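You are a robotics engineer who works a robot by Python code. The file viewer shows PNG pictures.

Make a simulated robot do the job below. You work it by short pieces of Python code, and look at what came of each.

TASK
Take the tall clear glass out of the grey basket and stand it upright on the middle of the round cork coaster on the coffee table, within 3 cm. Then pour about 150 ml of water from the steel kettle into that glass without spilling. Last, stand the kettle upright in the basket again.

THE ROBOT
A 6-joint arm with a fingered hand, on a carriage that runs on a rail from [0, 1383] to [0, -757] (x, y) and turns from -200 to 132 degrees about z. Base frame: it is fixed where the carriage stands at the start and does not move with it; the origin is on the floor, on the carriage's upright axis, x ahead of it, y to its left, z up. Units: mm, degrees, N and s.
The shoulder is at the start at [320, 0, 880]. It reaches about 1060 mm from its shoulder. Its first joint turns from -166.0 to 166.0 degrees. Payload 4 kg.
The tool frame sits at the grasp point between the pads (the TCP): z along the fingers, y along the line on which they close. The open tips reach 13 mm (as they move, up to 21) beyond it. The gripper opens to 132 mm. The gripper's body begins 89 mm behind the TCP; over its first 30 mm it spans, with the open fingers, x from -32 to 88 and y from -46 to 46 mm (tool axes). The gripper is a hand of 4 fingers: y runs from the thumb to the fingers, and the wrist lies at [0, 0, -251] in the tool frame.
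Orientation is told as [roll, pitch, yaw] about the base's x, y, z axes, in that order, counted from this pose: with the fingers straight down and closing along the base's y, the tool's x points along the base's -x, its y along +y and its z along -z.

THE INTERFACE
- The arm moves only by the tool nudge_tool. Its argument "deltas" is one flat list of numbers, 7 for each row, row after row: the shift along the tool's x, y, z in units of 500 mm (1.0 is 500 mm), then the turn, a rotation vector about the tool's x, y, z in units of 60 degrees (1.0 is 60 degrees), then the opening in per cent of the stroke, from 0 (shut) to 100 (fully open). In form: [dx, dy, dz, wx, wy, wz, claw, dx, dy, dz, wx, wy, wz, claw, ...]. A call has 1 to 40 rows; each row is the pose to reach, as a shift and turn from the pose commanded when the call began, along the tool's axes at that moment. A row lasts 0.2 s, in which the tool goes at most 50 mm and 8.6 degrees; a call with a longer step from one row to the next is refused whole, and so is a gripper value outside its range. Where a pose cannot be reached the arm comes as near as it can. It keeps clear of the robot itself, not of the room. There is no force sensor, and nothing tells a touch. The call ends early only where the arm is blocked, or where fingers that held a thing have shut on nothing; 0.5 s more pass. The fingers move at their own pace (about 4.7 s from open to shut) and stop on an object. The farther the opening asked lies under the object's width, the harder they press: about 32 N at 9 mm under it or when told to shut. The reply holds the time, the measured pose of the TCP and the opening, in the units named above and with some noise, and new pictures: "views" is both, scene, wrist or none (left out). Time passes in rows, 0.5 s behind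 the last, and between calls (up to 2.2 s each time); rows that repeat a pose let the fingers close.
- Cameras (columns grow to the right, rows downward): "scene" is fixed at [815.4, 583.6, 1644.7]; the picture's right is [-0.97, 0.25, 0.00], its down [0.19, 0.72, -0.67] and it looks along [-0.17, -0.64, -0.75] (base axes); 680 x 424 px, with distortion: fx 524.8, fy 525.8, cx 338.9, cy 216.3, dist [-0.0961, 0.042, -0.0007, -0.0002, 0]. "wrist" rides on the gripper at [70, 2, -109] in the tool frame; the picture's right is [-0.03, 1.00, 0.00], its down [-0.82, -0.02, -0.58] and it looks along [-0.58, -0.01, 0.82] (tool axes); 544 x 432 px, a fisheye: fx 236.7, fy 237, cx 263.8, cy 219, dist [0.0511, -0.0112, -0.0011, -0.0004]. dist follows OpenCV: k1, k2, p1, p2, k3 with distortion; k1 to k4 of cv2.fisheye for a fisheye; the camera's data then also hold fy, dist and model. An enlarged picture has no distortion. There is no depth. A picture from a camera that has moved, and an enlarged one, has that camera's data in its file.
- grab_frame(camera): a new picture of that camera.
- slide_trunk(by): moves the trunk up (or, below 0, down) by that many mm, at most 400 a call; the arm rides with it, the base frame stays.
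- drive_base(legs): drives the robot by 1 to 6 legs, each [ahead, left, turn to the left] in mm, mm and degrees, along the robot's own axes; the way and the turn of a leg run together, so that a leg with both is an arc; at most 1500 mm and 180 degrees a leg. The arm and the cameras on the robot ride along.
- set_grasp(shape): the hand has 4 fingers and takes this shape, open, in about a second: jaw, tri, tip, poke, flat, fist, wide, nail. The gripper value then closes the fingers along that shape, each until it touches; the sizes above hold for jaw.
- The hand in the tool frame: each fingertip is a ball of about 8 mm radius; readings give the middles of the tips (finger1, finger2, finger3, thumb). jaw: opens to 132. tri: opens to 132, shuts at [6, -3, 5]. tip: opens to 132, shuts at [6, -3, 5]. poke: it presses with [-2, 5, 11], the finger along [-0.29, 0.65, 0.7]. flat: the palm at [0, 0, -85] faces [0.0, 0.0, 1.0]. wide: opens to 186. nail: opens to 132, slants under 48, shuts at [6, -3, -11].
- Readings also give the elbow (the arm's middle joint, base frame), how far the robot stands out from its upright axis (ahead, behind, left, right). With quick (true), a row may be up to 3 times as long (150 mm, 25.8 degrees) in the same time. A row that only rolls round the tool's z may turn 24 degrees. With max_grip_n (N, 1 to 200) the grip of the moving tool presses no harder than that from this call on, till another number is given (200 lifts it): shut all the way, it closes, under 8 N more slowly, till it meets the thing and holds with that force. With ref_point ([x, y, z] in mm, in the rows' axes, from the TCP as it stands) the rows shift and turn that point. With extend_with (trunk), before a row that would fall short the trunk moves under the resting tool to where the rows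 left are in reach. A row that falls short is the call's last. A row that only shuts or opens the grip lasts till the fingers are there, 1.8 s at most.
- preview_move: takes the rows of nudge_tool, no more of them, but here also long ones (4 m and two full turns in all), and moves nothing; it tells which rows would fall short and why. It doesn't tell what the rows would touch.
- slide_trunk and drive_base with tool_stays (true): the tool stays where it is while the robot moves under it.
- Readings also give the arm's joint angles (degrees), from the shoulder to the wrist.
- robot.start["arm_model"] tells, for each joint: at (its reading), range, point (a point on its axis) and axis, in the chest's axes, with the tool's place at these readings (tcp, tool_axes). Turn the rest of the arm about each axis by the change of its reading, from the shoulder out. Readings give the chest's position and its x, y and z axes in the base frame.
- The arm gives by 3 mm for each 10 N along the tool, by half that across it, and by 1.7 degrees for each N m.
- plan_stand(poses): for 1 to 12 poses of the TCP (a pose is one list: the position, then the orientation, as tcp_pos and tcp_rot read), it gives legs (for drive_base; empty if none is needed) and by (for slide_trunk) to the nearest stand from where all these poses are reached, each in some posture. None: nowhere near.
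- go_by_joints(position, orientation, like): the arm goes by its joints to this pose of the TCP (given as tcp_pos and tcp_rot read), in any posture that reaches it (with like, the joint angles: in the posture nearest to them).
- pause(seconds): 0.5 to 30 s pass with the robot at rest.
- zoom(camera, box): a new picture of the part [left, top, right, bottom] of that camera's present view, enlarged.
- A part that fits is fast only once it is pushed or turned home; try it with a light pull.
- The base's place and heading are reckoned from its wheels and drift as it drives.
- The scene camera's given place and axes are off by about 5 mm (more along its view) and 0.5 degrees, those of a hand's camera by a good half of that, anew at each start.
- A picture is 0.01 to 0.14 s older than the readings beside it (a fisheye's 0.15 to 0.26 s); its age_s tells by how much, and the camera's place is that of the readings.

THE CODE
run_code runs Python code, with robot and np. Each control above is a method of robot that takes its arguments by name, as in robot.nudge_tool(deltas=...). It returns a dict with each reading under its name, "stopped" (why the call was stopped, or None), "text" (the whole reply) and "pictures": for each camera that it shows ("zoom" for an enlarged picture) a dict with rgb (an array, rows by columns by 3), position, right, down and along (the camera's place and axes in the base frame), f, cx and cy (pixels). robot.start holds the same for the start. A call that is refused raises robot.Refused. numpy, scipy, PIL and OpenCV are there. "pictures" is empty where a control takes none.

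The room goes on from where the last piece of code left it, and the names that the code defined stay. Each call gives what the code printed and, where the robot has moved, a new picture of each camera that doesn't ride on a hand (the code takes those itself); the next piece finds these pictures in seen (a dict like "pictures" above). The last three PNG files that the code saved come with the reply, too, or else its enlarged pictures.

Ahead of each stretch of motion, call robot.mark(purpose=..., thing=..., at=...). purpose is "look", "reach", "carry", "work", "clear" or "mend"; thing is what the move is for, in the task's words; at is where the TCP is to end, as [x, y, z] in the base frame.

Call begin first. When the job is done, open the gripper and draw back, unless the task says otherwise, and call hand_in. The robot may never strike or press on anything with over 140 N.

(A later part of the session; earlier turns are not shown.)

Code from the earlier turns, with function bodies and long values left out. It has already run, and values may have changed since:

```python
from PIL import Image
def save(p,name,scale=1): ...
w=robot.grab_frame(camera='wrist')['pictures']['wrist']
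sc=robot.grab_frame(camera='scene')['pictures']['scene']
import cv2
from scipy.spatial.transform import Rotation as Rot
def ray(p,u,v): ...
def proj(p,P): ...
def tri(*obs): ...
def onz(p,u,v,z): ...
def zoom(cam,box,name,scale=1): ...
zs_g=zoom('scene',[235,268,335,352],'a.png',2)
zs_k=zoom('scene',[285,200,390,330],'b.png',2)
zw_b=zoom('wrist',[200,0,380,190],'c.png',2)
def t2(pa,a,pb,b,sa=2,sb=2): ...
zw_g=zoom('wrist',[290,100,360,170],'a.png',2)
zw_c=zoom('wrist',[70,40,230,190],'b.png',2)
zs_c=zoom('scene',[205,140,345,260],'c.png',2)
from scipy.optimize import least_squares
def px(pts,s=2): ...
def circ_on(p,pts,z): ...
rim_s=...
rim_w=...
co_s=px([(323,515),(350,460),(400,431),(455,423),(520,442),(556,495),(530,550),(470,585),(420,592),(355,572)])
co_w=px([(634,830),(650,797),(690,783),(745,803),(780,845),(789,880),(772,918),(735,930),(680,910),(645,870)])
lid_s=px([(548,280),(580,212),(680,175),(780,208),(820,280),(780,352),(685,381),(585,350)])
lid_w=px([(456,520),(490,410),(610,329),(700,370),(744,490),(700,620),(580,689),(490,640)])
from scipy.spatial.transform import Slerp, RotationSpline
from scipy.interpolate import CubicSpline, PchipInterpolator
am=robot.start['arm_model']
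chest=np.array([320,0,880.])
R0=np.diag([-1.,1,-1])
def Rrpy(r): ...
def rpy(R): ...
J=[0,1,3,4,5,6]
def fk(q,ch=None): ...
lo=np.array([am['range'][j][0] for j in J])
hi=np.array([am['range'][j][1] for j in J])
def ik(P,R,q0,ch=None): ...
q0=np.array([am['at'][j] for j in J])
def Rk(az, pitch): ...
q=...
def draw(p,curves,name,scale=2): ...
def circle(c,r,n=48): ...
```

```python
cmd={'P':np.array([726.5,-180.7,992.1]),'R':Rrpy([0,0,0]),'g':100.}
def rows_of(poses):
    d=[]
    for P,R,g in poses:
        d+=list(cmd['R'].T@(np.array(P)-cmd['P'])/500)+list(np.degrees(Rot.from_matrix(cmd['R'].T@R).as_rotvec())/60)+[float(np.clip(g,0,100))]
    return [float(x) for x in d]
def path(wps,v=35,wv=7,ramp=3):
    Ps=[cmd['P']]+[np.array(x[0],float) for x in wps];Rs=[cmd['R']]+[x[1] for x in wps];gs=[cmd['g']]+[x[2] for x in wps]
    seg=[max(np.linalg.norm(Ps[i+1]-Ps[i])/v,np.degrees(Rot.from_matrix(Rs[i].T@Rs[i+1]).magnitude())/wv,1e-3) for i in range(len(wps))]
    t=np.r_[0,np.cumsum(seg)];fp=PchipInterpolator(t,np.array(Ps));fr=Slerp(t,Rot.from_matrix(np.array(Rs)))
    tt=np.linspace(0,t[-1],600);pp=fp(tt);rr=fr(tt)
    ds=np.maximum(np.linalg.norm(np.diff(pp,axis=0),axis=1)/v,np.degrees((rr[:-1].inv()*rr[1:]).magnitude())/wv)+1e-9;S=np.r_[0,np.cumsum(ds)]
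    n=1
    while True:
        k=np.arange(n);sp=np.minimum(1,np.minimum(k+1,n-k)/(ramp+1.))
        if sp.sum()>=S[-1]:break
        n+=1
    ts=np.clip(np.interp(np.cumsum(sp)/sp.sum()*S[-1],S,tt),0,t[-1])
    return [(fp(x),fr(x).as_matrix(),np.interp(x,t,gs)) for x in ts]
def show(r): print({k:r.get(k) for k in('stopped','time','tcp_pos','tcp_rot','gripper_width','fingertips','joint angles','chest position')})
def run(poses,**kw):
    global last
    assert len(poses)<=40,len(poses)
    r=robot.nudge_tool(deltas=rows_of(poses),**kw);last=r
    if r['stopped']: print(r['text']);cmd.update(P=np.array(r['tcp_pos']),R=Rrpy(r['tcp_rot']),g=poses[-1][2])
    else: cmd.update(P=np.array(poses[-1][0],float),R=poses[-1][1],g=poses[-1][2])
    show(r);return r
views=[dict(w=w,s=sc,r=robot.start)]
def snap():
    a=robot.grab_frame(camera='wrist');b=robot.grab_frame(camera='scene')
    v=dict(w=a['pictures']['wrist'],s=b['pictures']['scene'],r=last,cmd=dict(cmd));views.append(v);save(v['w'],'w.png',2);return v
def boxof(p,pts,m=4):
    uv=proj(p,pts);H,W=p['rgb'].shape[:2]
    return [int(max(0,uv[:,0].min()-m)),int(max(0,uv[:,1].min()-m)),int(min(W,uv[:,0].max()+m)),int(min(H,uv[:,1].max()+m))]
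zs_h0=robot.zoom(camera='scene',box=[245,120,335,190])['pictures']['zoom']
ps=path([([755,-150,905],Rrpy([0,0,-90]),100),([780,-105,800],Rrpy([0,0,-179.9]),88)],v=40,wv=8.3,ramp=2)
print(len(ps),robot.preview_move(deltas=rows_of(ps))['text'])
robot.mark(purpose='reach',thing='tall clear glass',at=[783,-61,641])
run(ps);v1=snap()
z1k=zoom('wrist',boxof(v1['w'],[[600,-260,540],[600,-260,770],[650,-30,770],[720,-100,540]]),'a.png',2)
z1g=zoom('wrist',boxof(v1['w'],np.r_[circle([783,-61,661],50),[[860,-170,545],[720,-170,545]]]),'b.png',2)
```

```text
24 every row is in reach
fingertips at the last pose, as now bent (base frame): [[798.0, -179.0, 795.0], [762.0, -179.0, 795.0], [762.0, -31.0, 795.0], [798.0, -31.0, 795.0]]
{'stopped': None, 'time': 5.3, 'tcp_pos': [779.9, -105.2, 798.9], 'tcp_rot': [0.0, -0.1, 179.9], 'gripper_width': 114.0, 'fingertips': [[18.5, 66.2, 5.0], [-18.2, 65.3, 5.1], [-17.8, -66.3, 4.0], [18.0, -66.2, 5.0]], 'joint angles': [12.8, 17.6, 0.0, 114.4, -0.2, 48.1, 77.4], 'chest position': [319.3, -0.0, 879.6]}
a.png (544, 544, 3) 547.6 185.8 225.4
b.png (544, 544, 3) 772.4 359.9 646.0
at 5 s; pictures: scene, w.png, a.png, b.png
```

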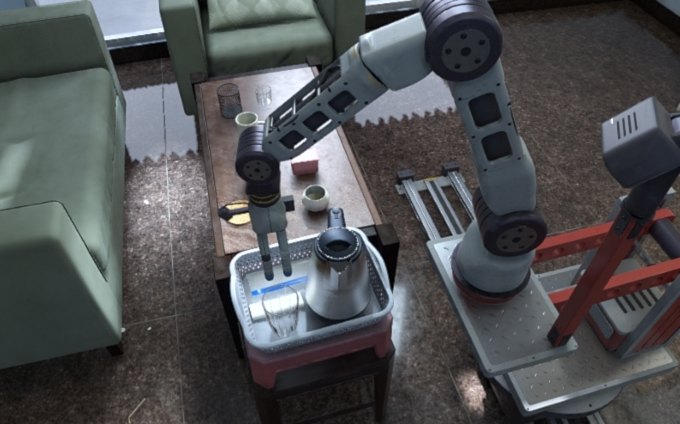

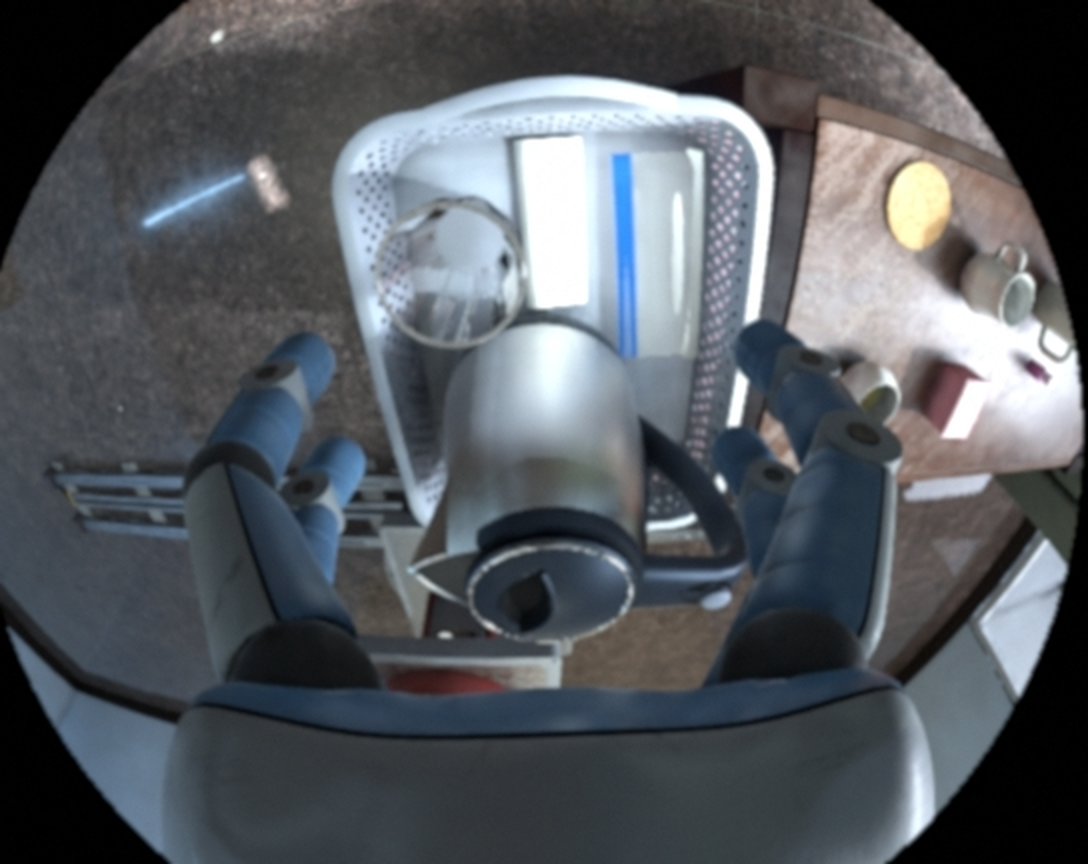

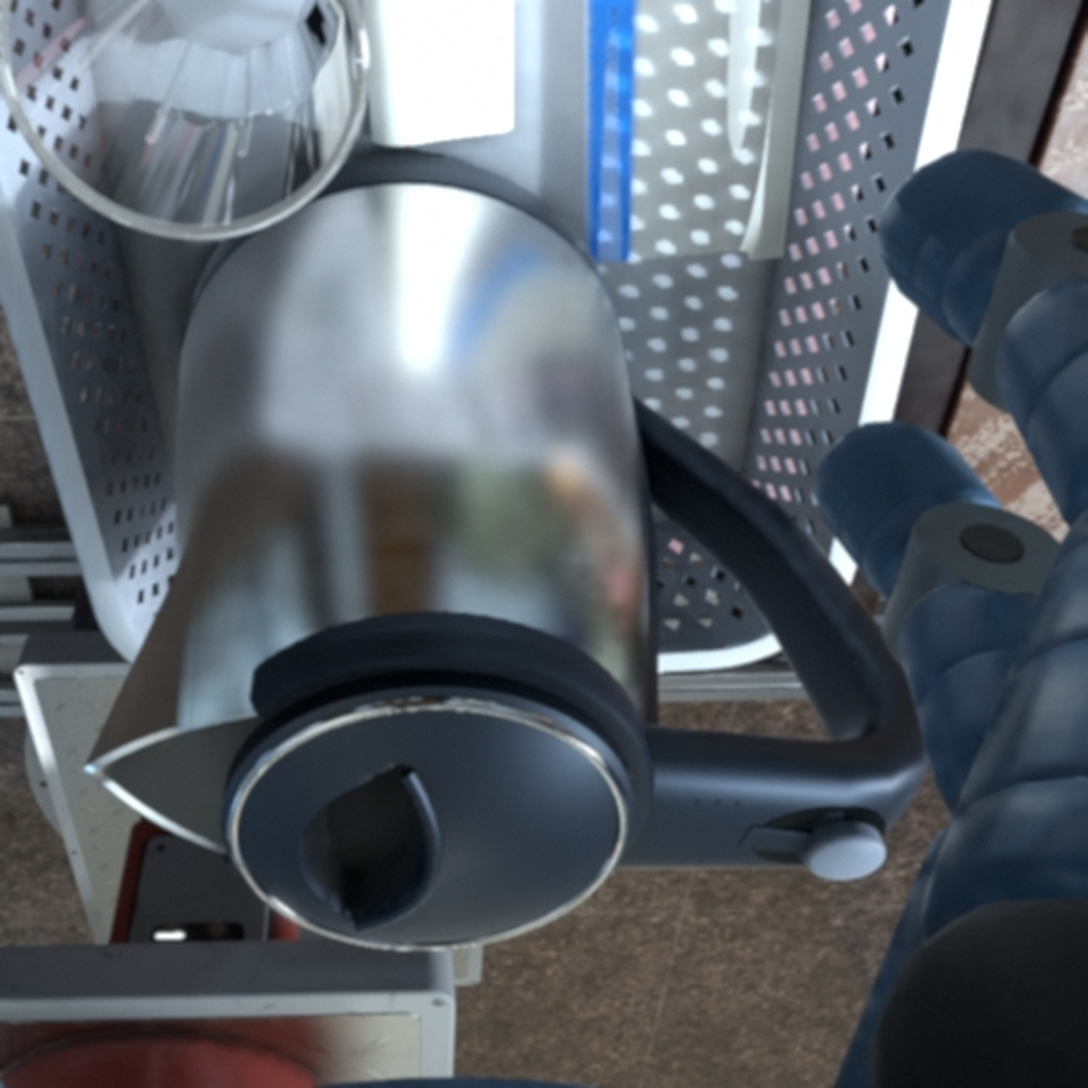

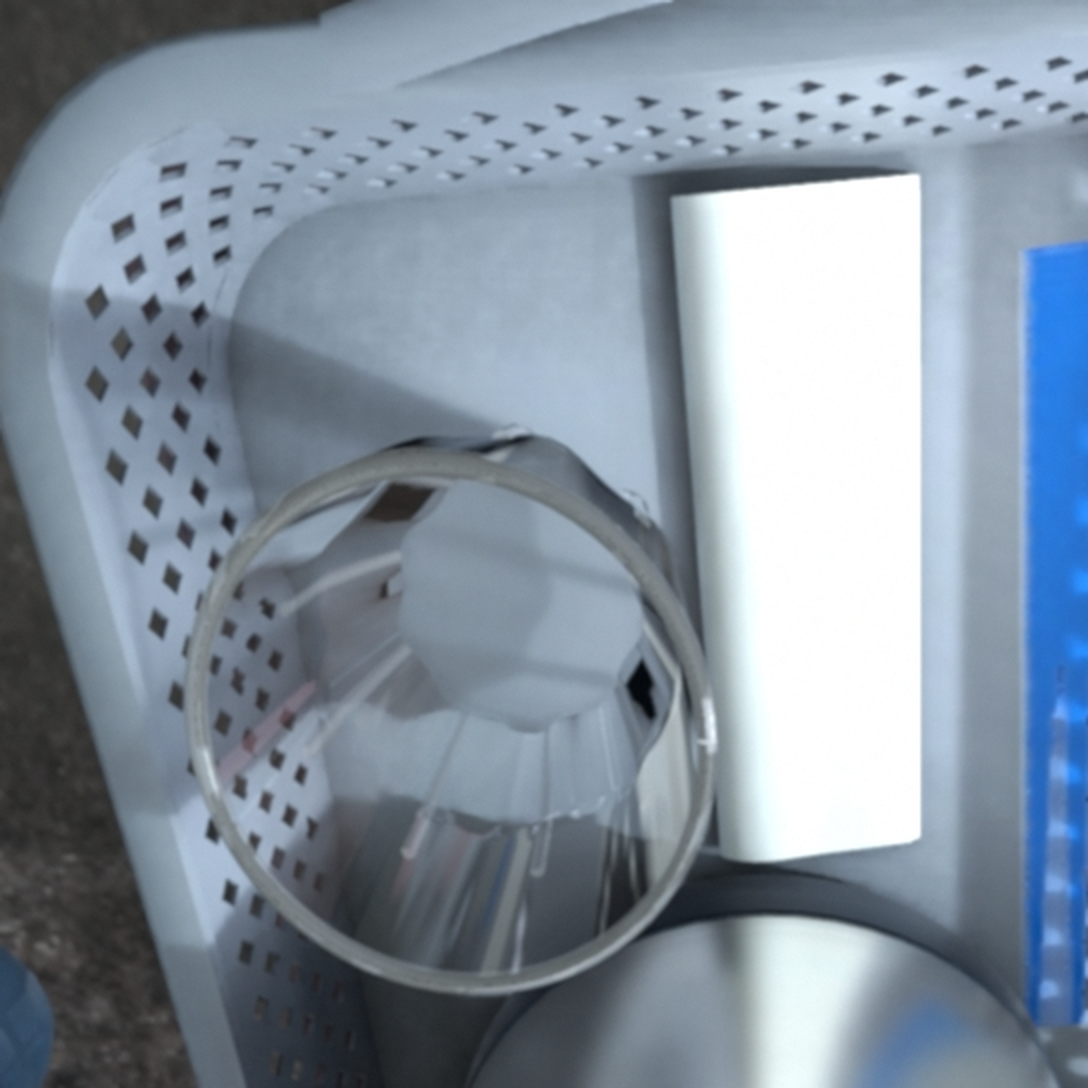

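```python
z1c=zoom('wrist',[395,35,525,175],'a.png',2)
rim_1=px([(186,700),(210,590),(280,498),(415,446),(530,471),(640,555),(700,655),(718,750),(680,890),(590,968),(480,996),(350,968),(240,870)])
lid_1=px([(232,830),(270,757),(350,714),(440,704),(560,738),(622,820),(570,905),(430,947),(290,912)])
for z in (650,660,670): print(z,circ_on(z1g,rim_1,z))
for z in (745,755,765): print(z,circ_on(z1k,lid_1,z))
z1s=zoom('scene',[245,235,305,295],'b.png',2)
P=np.array(last['tcp_pos']);R=Rrpy(last['tcp_rot']);tips=np.array(last['fingertips'])@R.T+P
def ball(p,c,r=8):
    a=np.linspace(0,2*np.pi,24);return c+r*(np.outer(np.cos(a),p['right'])+np.outer(np.sin(a),p['down']))
draw(z1s,[(ball(z1s,t),(255,0,0)) for t in tips],'b.png')
tips1=tips
tips0=np.array(robot.start['fingertips'])@Rrpy([0,0,0]).T+np.array(robot.start['tcp_pos'])
draw(zs_h0,[(ball(z1s,t),(255,0,0)) for t in tips0],'c.png')
```

```text
a.png (544, 544, 3) 280.7 -58.0 601.6
650 (array([778.2, -61.1]), np.float64(43.1), np.float64(0.37))
660 (array([781.1, -62.9]), np.float64(41.4), np.float64(0.35))
670 (array([783.9, -64.6]), np.float64(39.7), np.float64(0.34))
745 (array([ 621.9, -113.5]), np.float64(46.9), np.float64(0.52))
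755 (array([ 636.1, -113. ]), np.float64(44.0), np.float64(0.49))
765 (array([ 650.4, -112.5]), np.float64(41.1), np.float64(0.45))
b.png (423, 680, 3) 3686.8 790.5 -131.4
at 5 s; pictures: a.png, b.png, c.png
```

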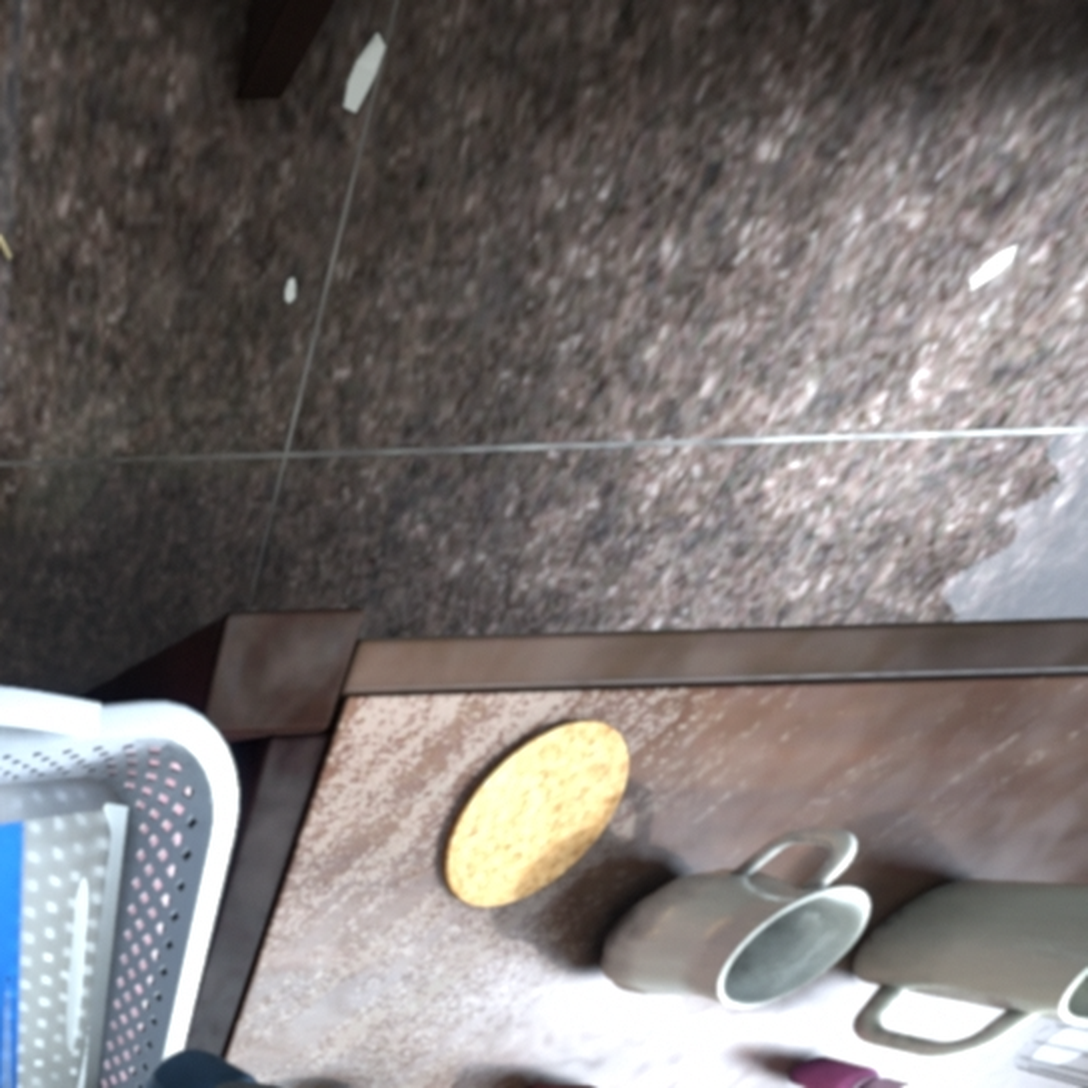

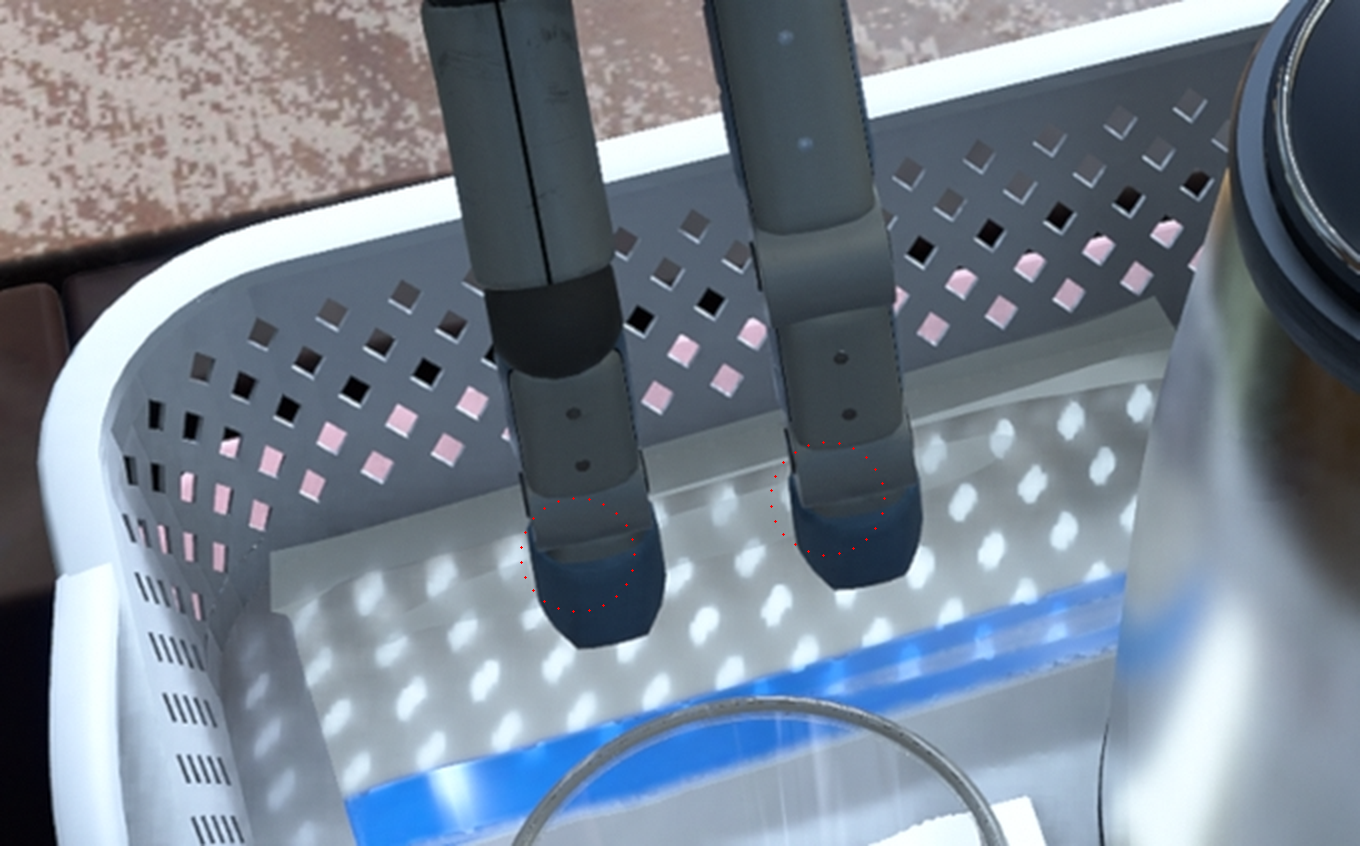

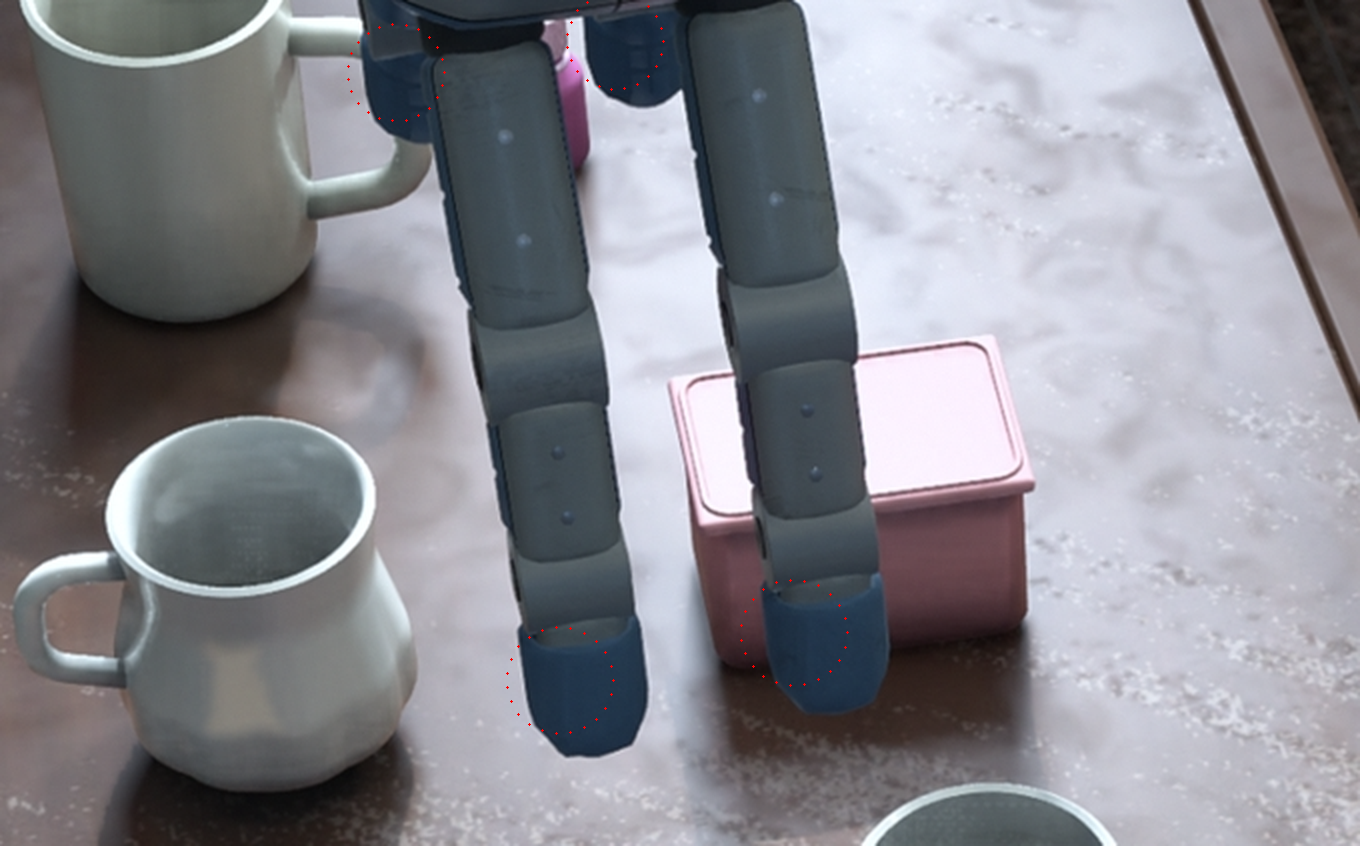

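```python
co_1=px([(447,865),(470,798),(530,740),(590,721),(628,760),(606,825),(545,885),(485,906)])
PO={ 'spout':[(zs_k,'s',(693,480)),(zw_b,0,(814,582)),(z1k,1,(87,769))],
 'knob':[(zs_k,'s',(669,64)),(zw_b,0,(274,449)),(z1k,1,(845,851))],
 'blue':[(zs_g,'s',(362,286)),(zw_b,0,(413,941)),(z1g,1,(1024,248))],
 'w1':[(zs_g,'s',(325,370)),(zw_b,0,(446,960)),(z1g,1,(919,175))],
 'w2':[(zs_g,'s',(362,527)),(zw_b,0,(518,958)),(z1g,1,(673,198))],
 'w3':[(zs_g,'s',(830,238)),(zw_b,0,(439,743)),(z1g,1,(919,838))],
 'tc':[(zs_c,'s',(329,802)),(zw_c,0,(942,939)),(z1c,1,(345,696))],
 'mug':[(zs_c,'s',(531,154)),(zw_c,0,(391,785)),(z1c,1,(795,945))]}
CO={'rim':[(zs_g,'s',rim_s),(zw_g,0,rim_w),(z1g,1,rim_1)],'lid':[(zs_k,'s',lid_s),(zw_b,0,lid_w),(z1k,1,lid_1)],'co':[(zs_c,'s',co_s),(zw_c,0,co_w),(z1c,1,co_1)]}
C0={'rim':[783,-61,661,41],'lid':[638,-111,756,45],'co':[836,-532,465,50]}
KO=[(z1s,(602,578),tips1[3]),(z1s,(857,520),tips1[2]),(zs_h0,(587,695),tips0[1]),(zs_h0,(829,652),tips0[0]),(zs_h0,(637,55),tips0[3]),(zs_h0,(417,92),tips0[2])]
def corr(p,vid,x):
    A=np.c_[p['right'],p['down'],p['along']]
    if vid=='s': return Rot.from_rotvec(np.radians(x[3:6])).as_matrix(),x[0:3]
    M=Rot.from_rotvec(A@np.radians(x[9:12])).as_matrix();t=A@x[6:9]
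    if vid is not None:
        e=x[12+6*vid:18+6*vid];M=Rot.from_rotvec(np.radians(e[3:])).as_matrix()@M;t=t+e[:3]
    return M,t
def BA(nv):
    global X,PT,CI
    nc=12+6*nv
    Rp={k:[(p,v,ray(p,*px(uv))) for p,v,uv in o] for k,o in PO.items()}
    Rc={k:[(p,v,np.array([ray(p,*q)[1] for q in uv])) for p,v,uv in o] for k,o in CO.items()}
    Rk_=[(p,ray(p,*px(uv)),T) for p,uv,T in KO]
    x0=np.r_[np.zeros(nc),np.concatenate([tri(*[(p,*px(uv)) for p,v,uv in o])[0] for o in PO.values()]),np.concatenate([C0[k] for k in CO])]
    sig=np.r_[[4]*3,[.35]*3,[2]*3,[.2]*3,np.tile([.5,.5,.5,.08,.08,.08],nv)]
    def f(x):
        r=list(x[:nc]/sig);i=nc
        for k in PO:
            P=x[i:i+3];i+=3
            for p,v,(o,d) in Rp[k]:
                M,t=corr(p,v,x);r+=list(np.cross(P-o-t,M@d)/0.8)
        for k in CO:
            c=x[i:i+4];i+=4
            for p,v,D in Rc[k]:
                M,t=corr(p,v,x);o=p['position']+t;D=D@M.T;Q=o+D*((c[2]-o[2])/D[:,2])[:,None]
                r+=list((np.linalg.norm(Q[:,:2]-c[:2],axis=1)-c[3])/0.8)
        for p,(o,d),T in Rk_:
            M,t=corr(p,'s',x);r+=list(np.cross(T-o-t,M@d)/1.5)
        return np.array(r)
    o=least_squares(f,x0);X=o.x;sd=np.sqrt(np.diag(np.linalg.inv(o.jac.T@o.jac)));print('rms',np.sqrt(np.mean(o.fun**2)).round(2),X[:nc].round(2));i=nc;PT={};CI={}
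    for k in PO: PT[k]=X[i:i+3];print(k,PT[k].round(1),sd[i:i+3].round(1));i+=3
    for k in CO: CI[k]=X[i:i+4];print(k,CI[k].round(1),sd[i:i+4].round(1));i+=4
def cp(p,vid=None):
    M,t=corr(p,vid,X);q=dict(p);q['position']=p['position']+t
    for k in('right','down','along'):q[k]=M@p[k]
    return q
BA(2)
g=CI['rim']
cs=[(circle(g[:3],g[3]),(255,0,0)),(circle([g[0],g[1],538],26),(255,255,0)),(circle([*CI['lid'][:2],538],76,90),(255,0,255)),(circle([*CI['lid'][:2],560],78,90),(0,255,0))]
draw(cp(zs_g,'s'),cs,'a.png');draw(cp(z1g,1),cs,'b.png')
```

```text
rms 0.63 [ 4.62 -1.13  2.21 -0.02  0.13  0.03 -2.64  1.89 -4.46  0.19  0.24  0.13
 -0.04 -0.27 -0.44 -0.01  0.04 -0.03  0.03 -0.11  0.73 -0.06  0.01  0.03]
spout [654.8 -36.1 752.3] [0.8 0.8 1.4]
knob [ 616.7 -214.   751.3] [0.8 0.9 1.5]
blue [ 842.8 -165.9  546.1] [0.8 0.9 2.4]
w1 [ 855.3 -144.1  546.8] [0.8 0.9 2.4]
w2 [853.2 -96.5 550.1] [0.8 0.8 2.3]
w3 [ 726.4 -150.4  546.6] [0.8 0.8 2.2]
tc [ 900.2 -388.2  459. ] [1.2 1.8 3.2]
mug [ 767.8 -666.5  539.8] [1.5 3.4 3.2]
rim [782.7 -61.8 665.   41.2] [0.5 0.6 1.5 0.2]
lid [ 638.3 -112.   760.2   44.5] [0.6 0.6 1.2 0.2]
co [ 835.1 -531.6  469.4   49.9] [1.2 2.1 2.8 0.3]
at 5 s; pictures: a.png, b.png
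```

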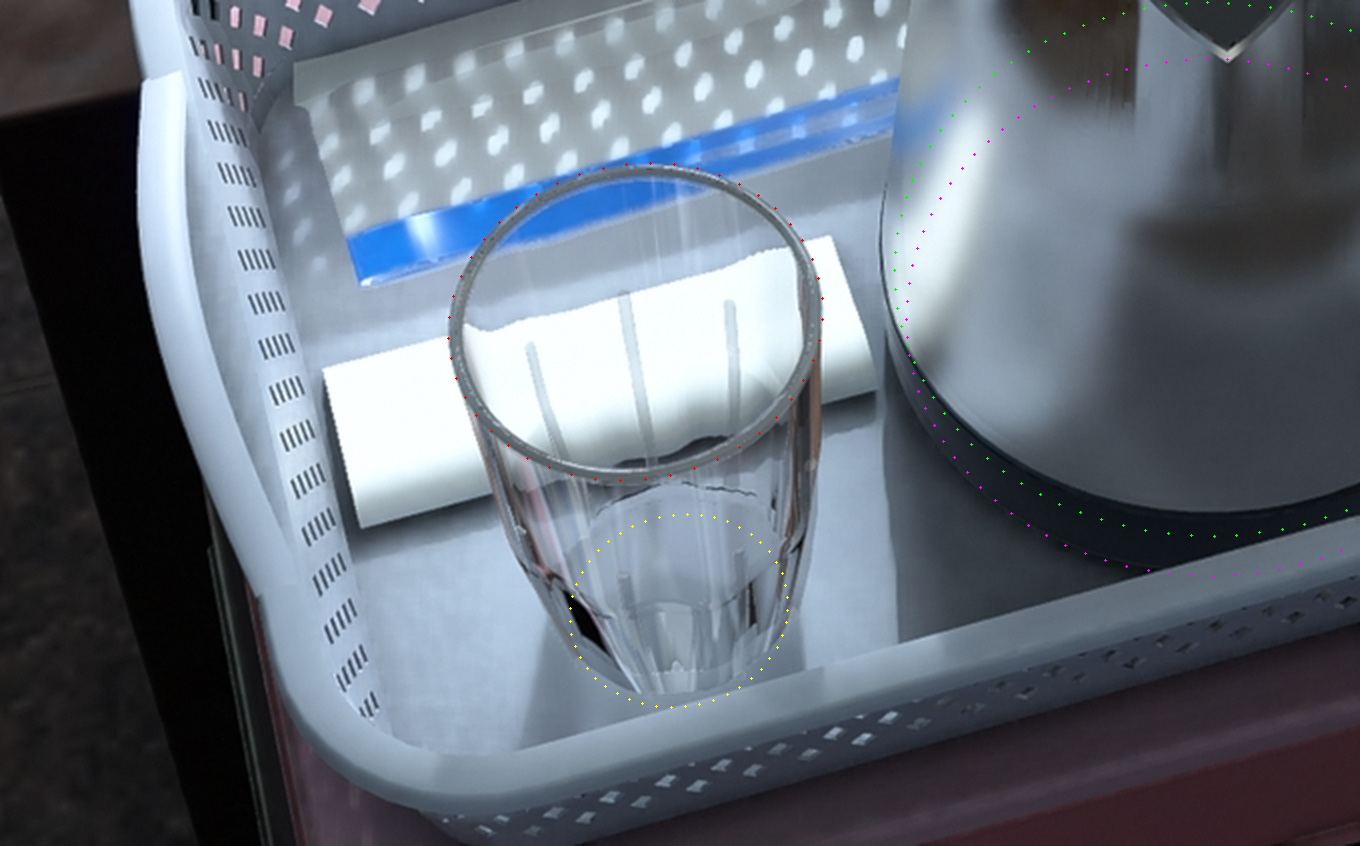

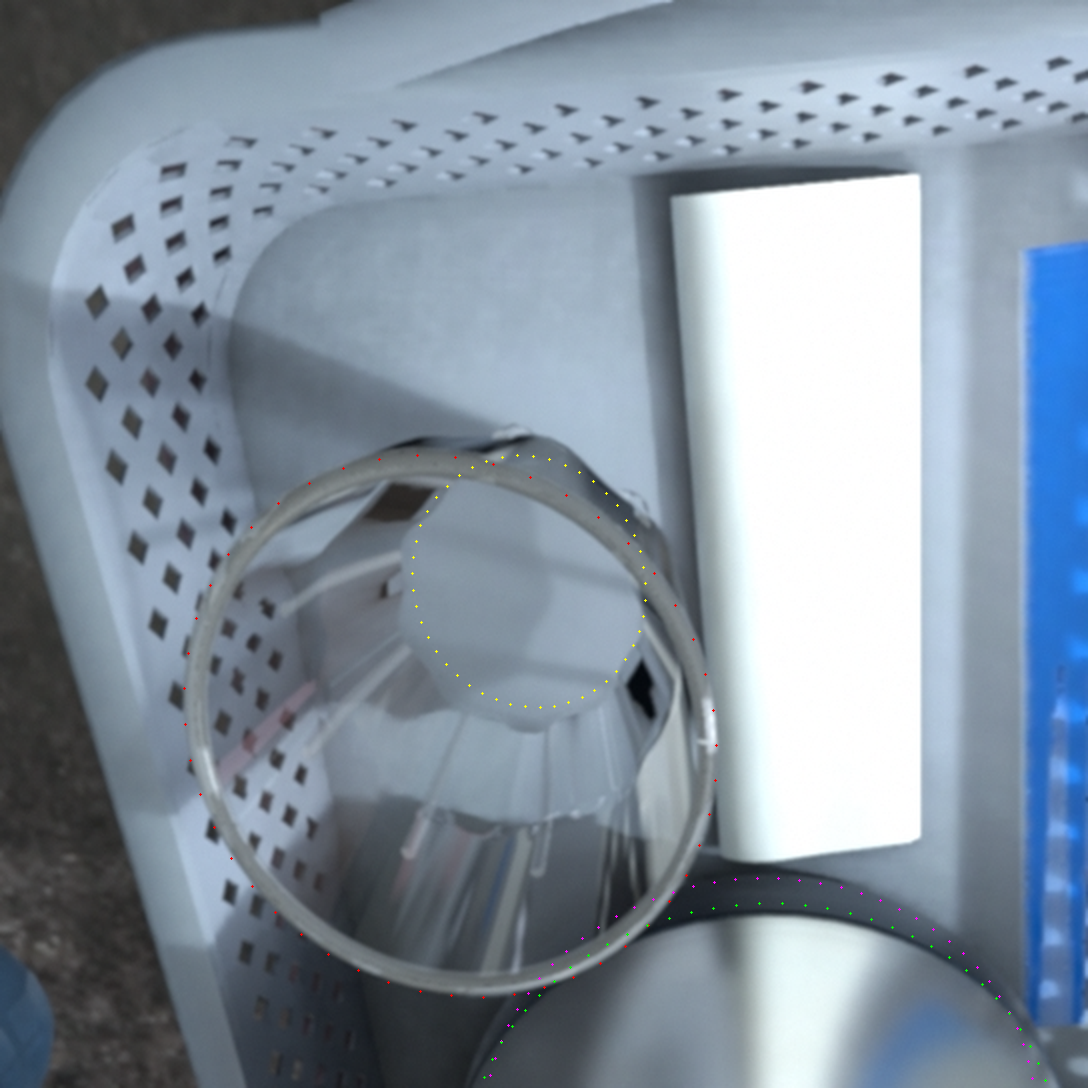

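```python
Rd=Rrpy([0,0,-179.9])
robot.mark(purpose='reach',thing='tall clear glass',at=[783,-62,645])
ps=path([([782.7,-61.8,705],Rd,82),([782.7,-61.8,645],Rd,76)],v=25,ramp=2)
ps+=[(ps[-1][0],Rd,42)]*2
run(ps,max_grip_n=16);v2=snap()
z2s=zoom('scene',[240,262,325,345],'a.png',2)
z2k=zoom('wrist',[180,230,400,350],'b.png',2)
```

```text
{'stopped': None, 'time': 9.2, 'tcp_pos': [781.9, -62.4, 644.9], 'tcp_rot': [0.1, -0.1, -179.9], 'gripper_width': 64.9, 'fingertips': [[17.6, 39.6, 5.4], [-17.6, 39.1, 4.9], [-17.7, -40.9, 3.8], [19.2, -42.7, 4.5]], 'joint angles': [7.6, 32.8, 0.0, 120.7, -0.3, 26.5, 82.7], 'chest position': [319.3, -0.0, 879.6]}
a.png (423, 680, 3) 2644.1 626.4 -230.0
b.png (544, 544, 3) 488.0 197.6 94.1
at 9 s; pictures: scene, w.png, a.png, b.png
```

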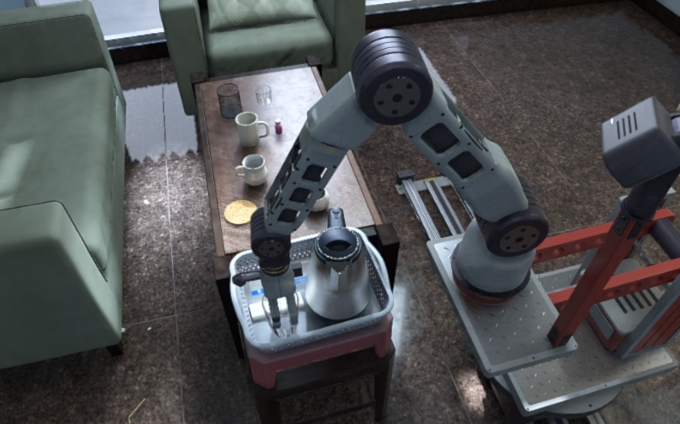

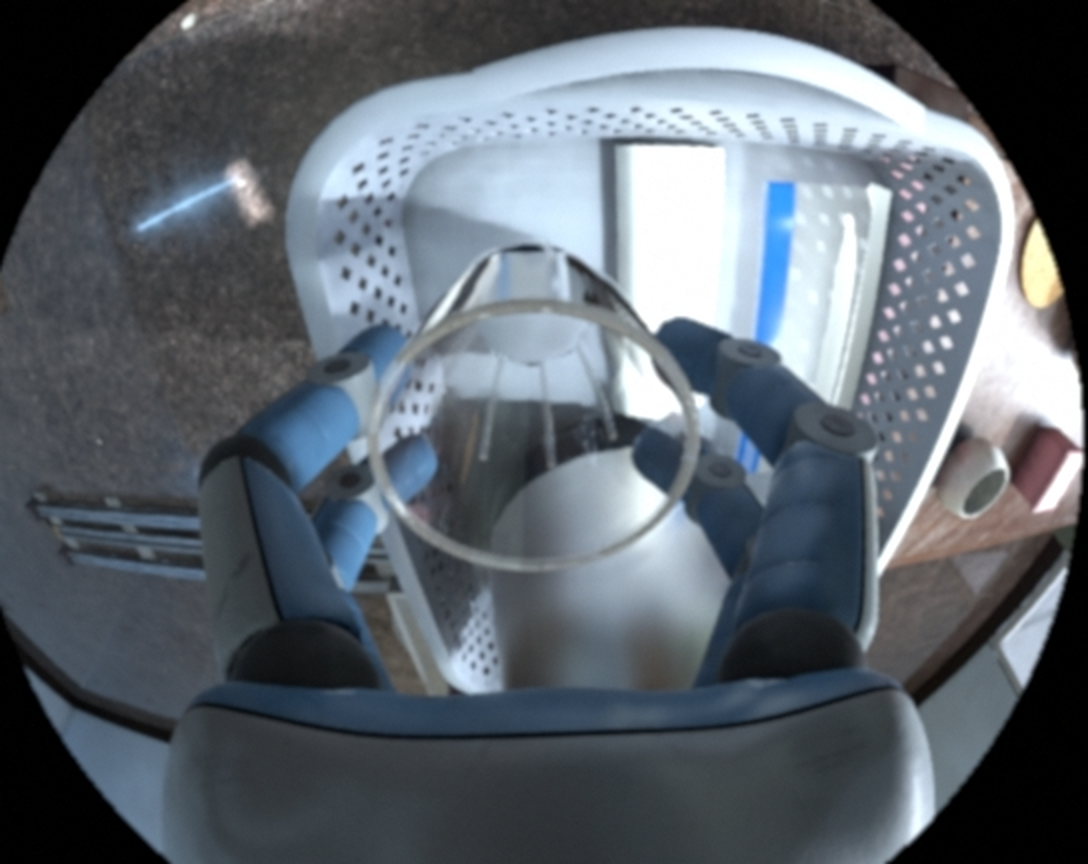

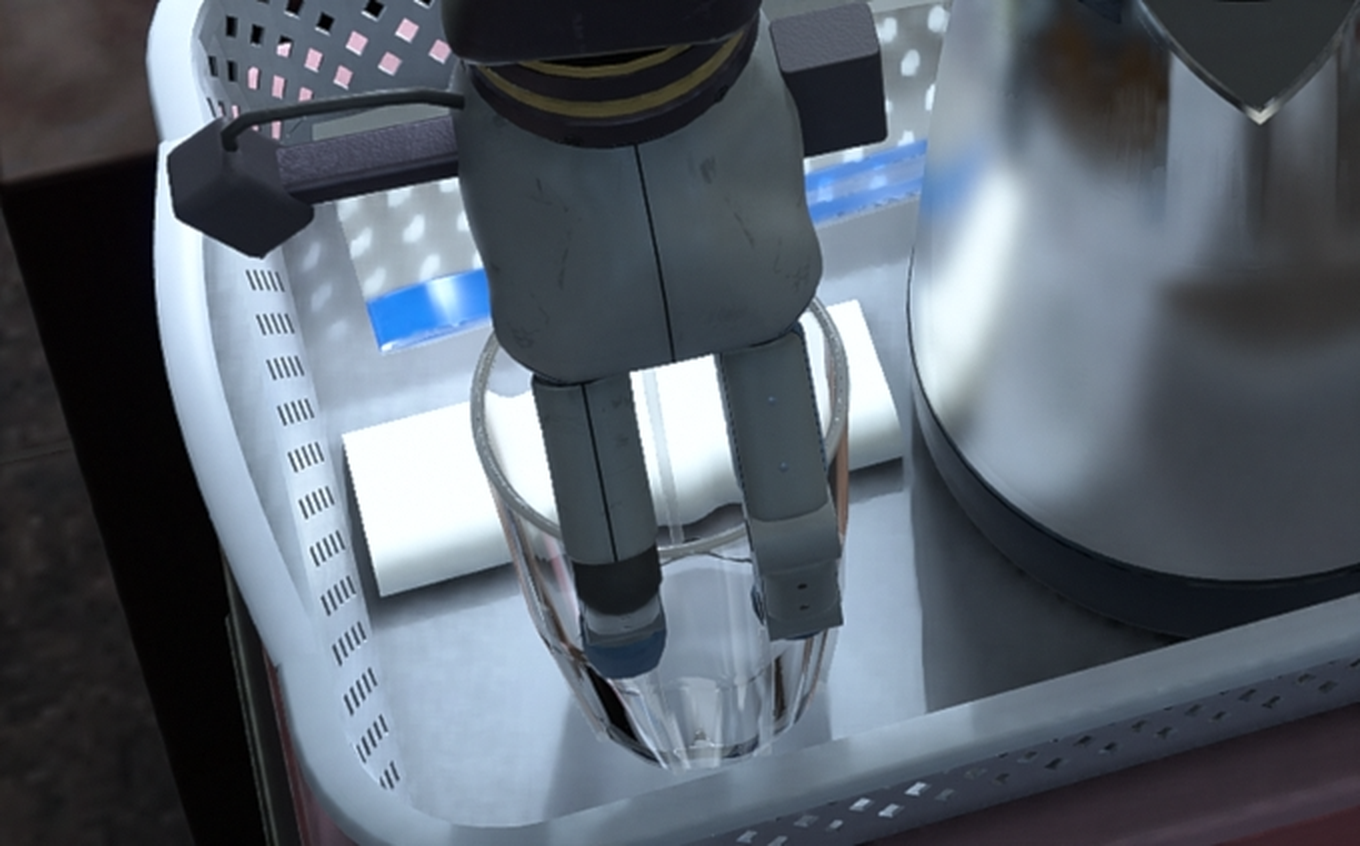

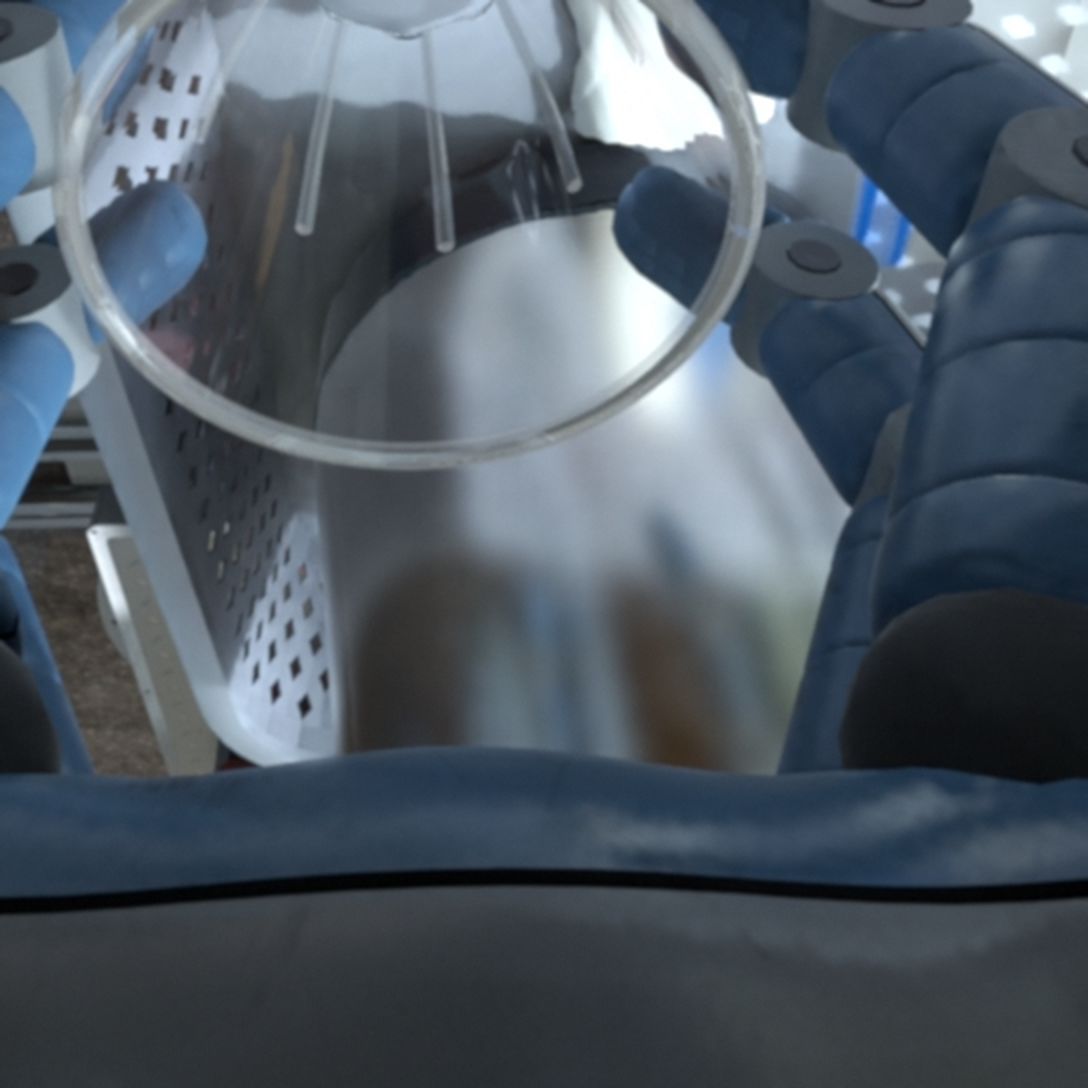

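```python
robot.mark(purpose='carry',thing='tall clear glass',at=[835,-532,571])
ps=path([([784,-63,715],Rd,42),([797,-185,775],Rd,42)],v=28,ramp=2)
run(ps);v3=snap()
z3k=zoom('wrist',[170,220,370,350],'b.png',2)
z3s=zoom('scene',boxof(v3['s'],np.r_[circle([797,-185,795],50),circle([797,-185,665],40)]),'a.png',2)
```

```text
{'stopped': None, 'time': 11.6, 'tcp_pos': [797.5, -186.5, 778.0], 'tcp_rot': [0.1, -0.1, -180.0], 'gripper_width': 64.9, 'fingertips': [[17.6, 39.6, 5.4], [-17.6, 39.1, 4.9], [-17.7, -40.9, 3.8], [19.2, -42.7, 4.5]], 'joint angles': [21.2, 23.8, 0.0, 108.6, -0.1, 47.7, 68.8], 'chest position': [319.4, -0.0, 879.5]}
b.png (544, 544, 3) 552.0 252.8 91.4
a.png (423, 680, 3) 2952.8 805.2 97.3
at 12 s; pictures: scene, w.png, b.png, a.png
```

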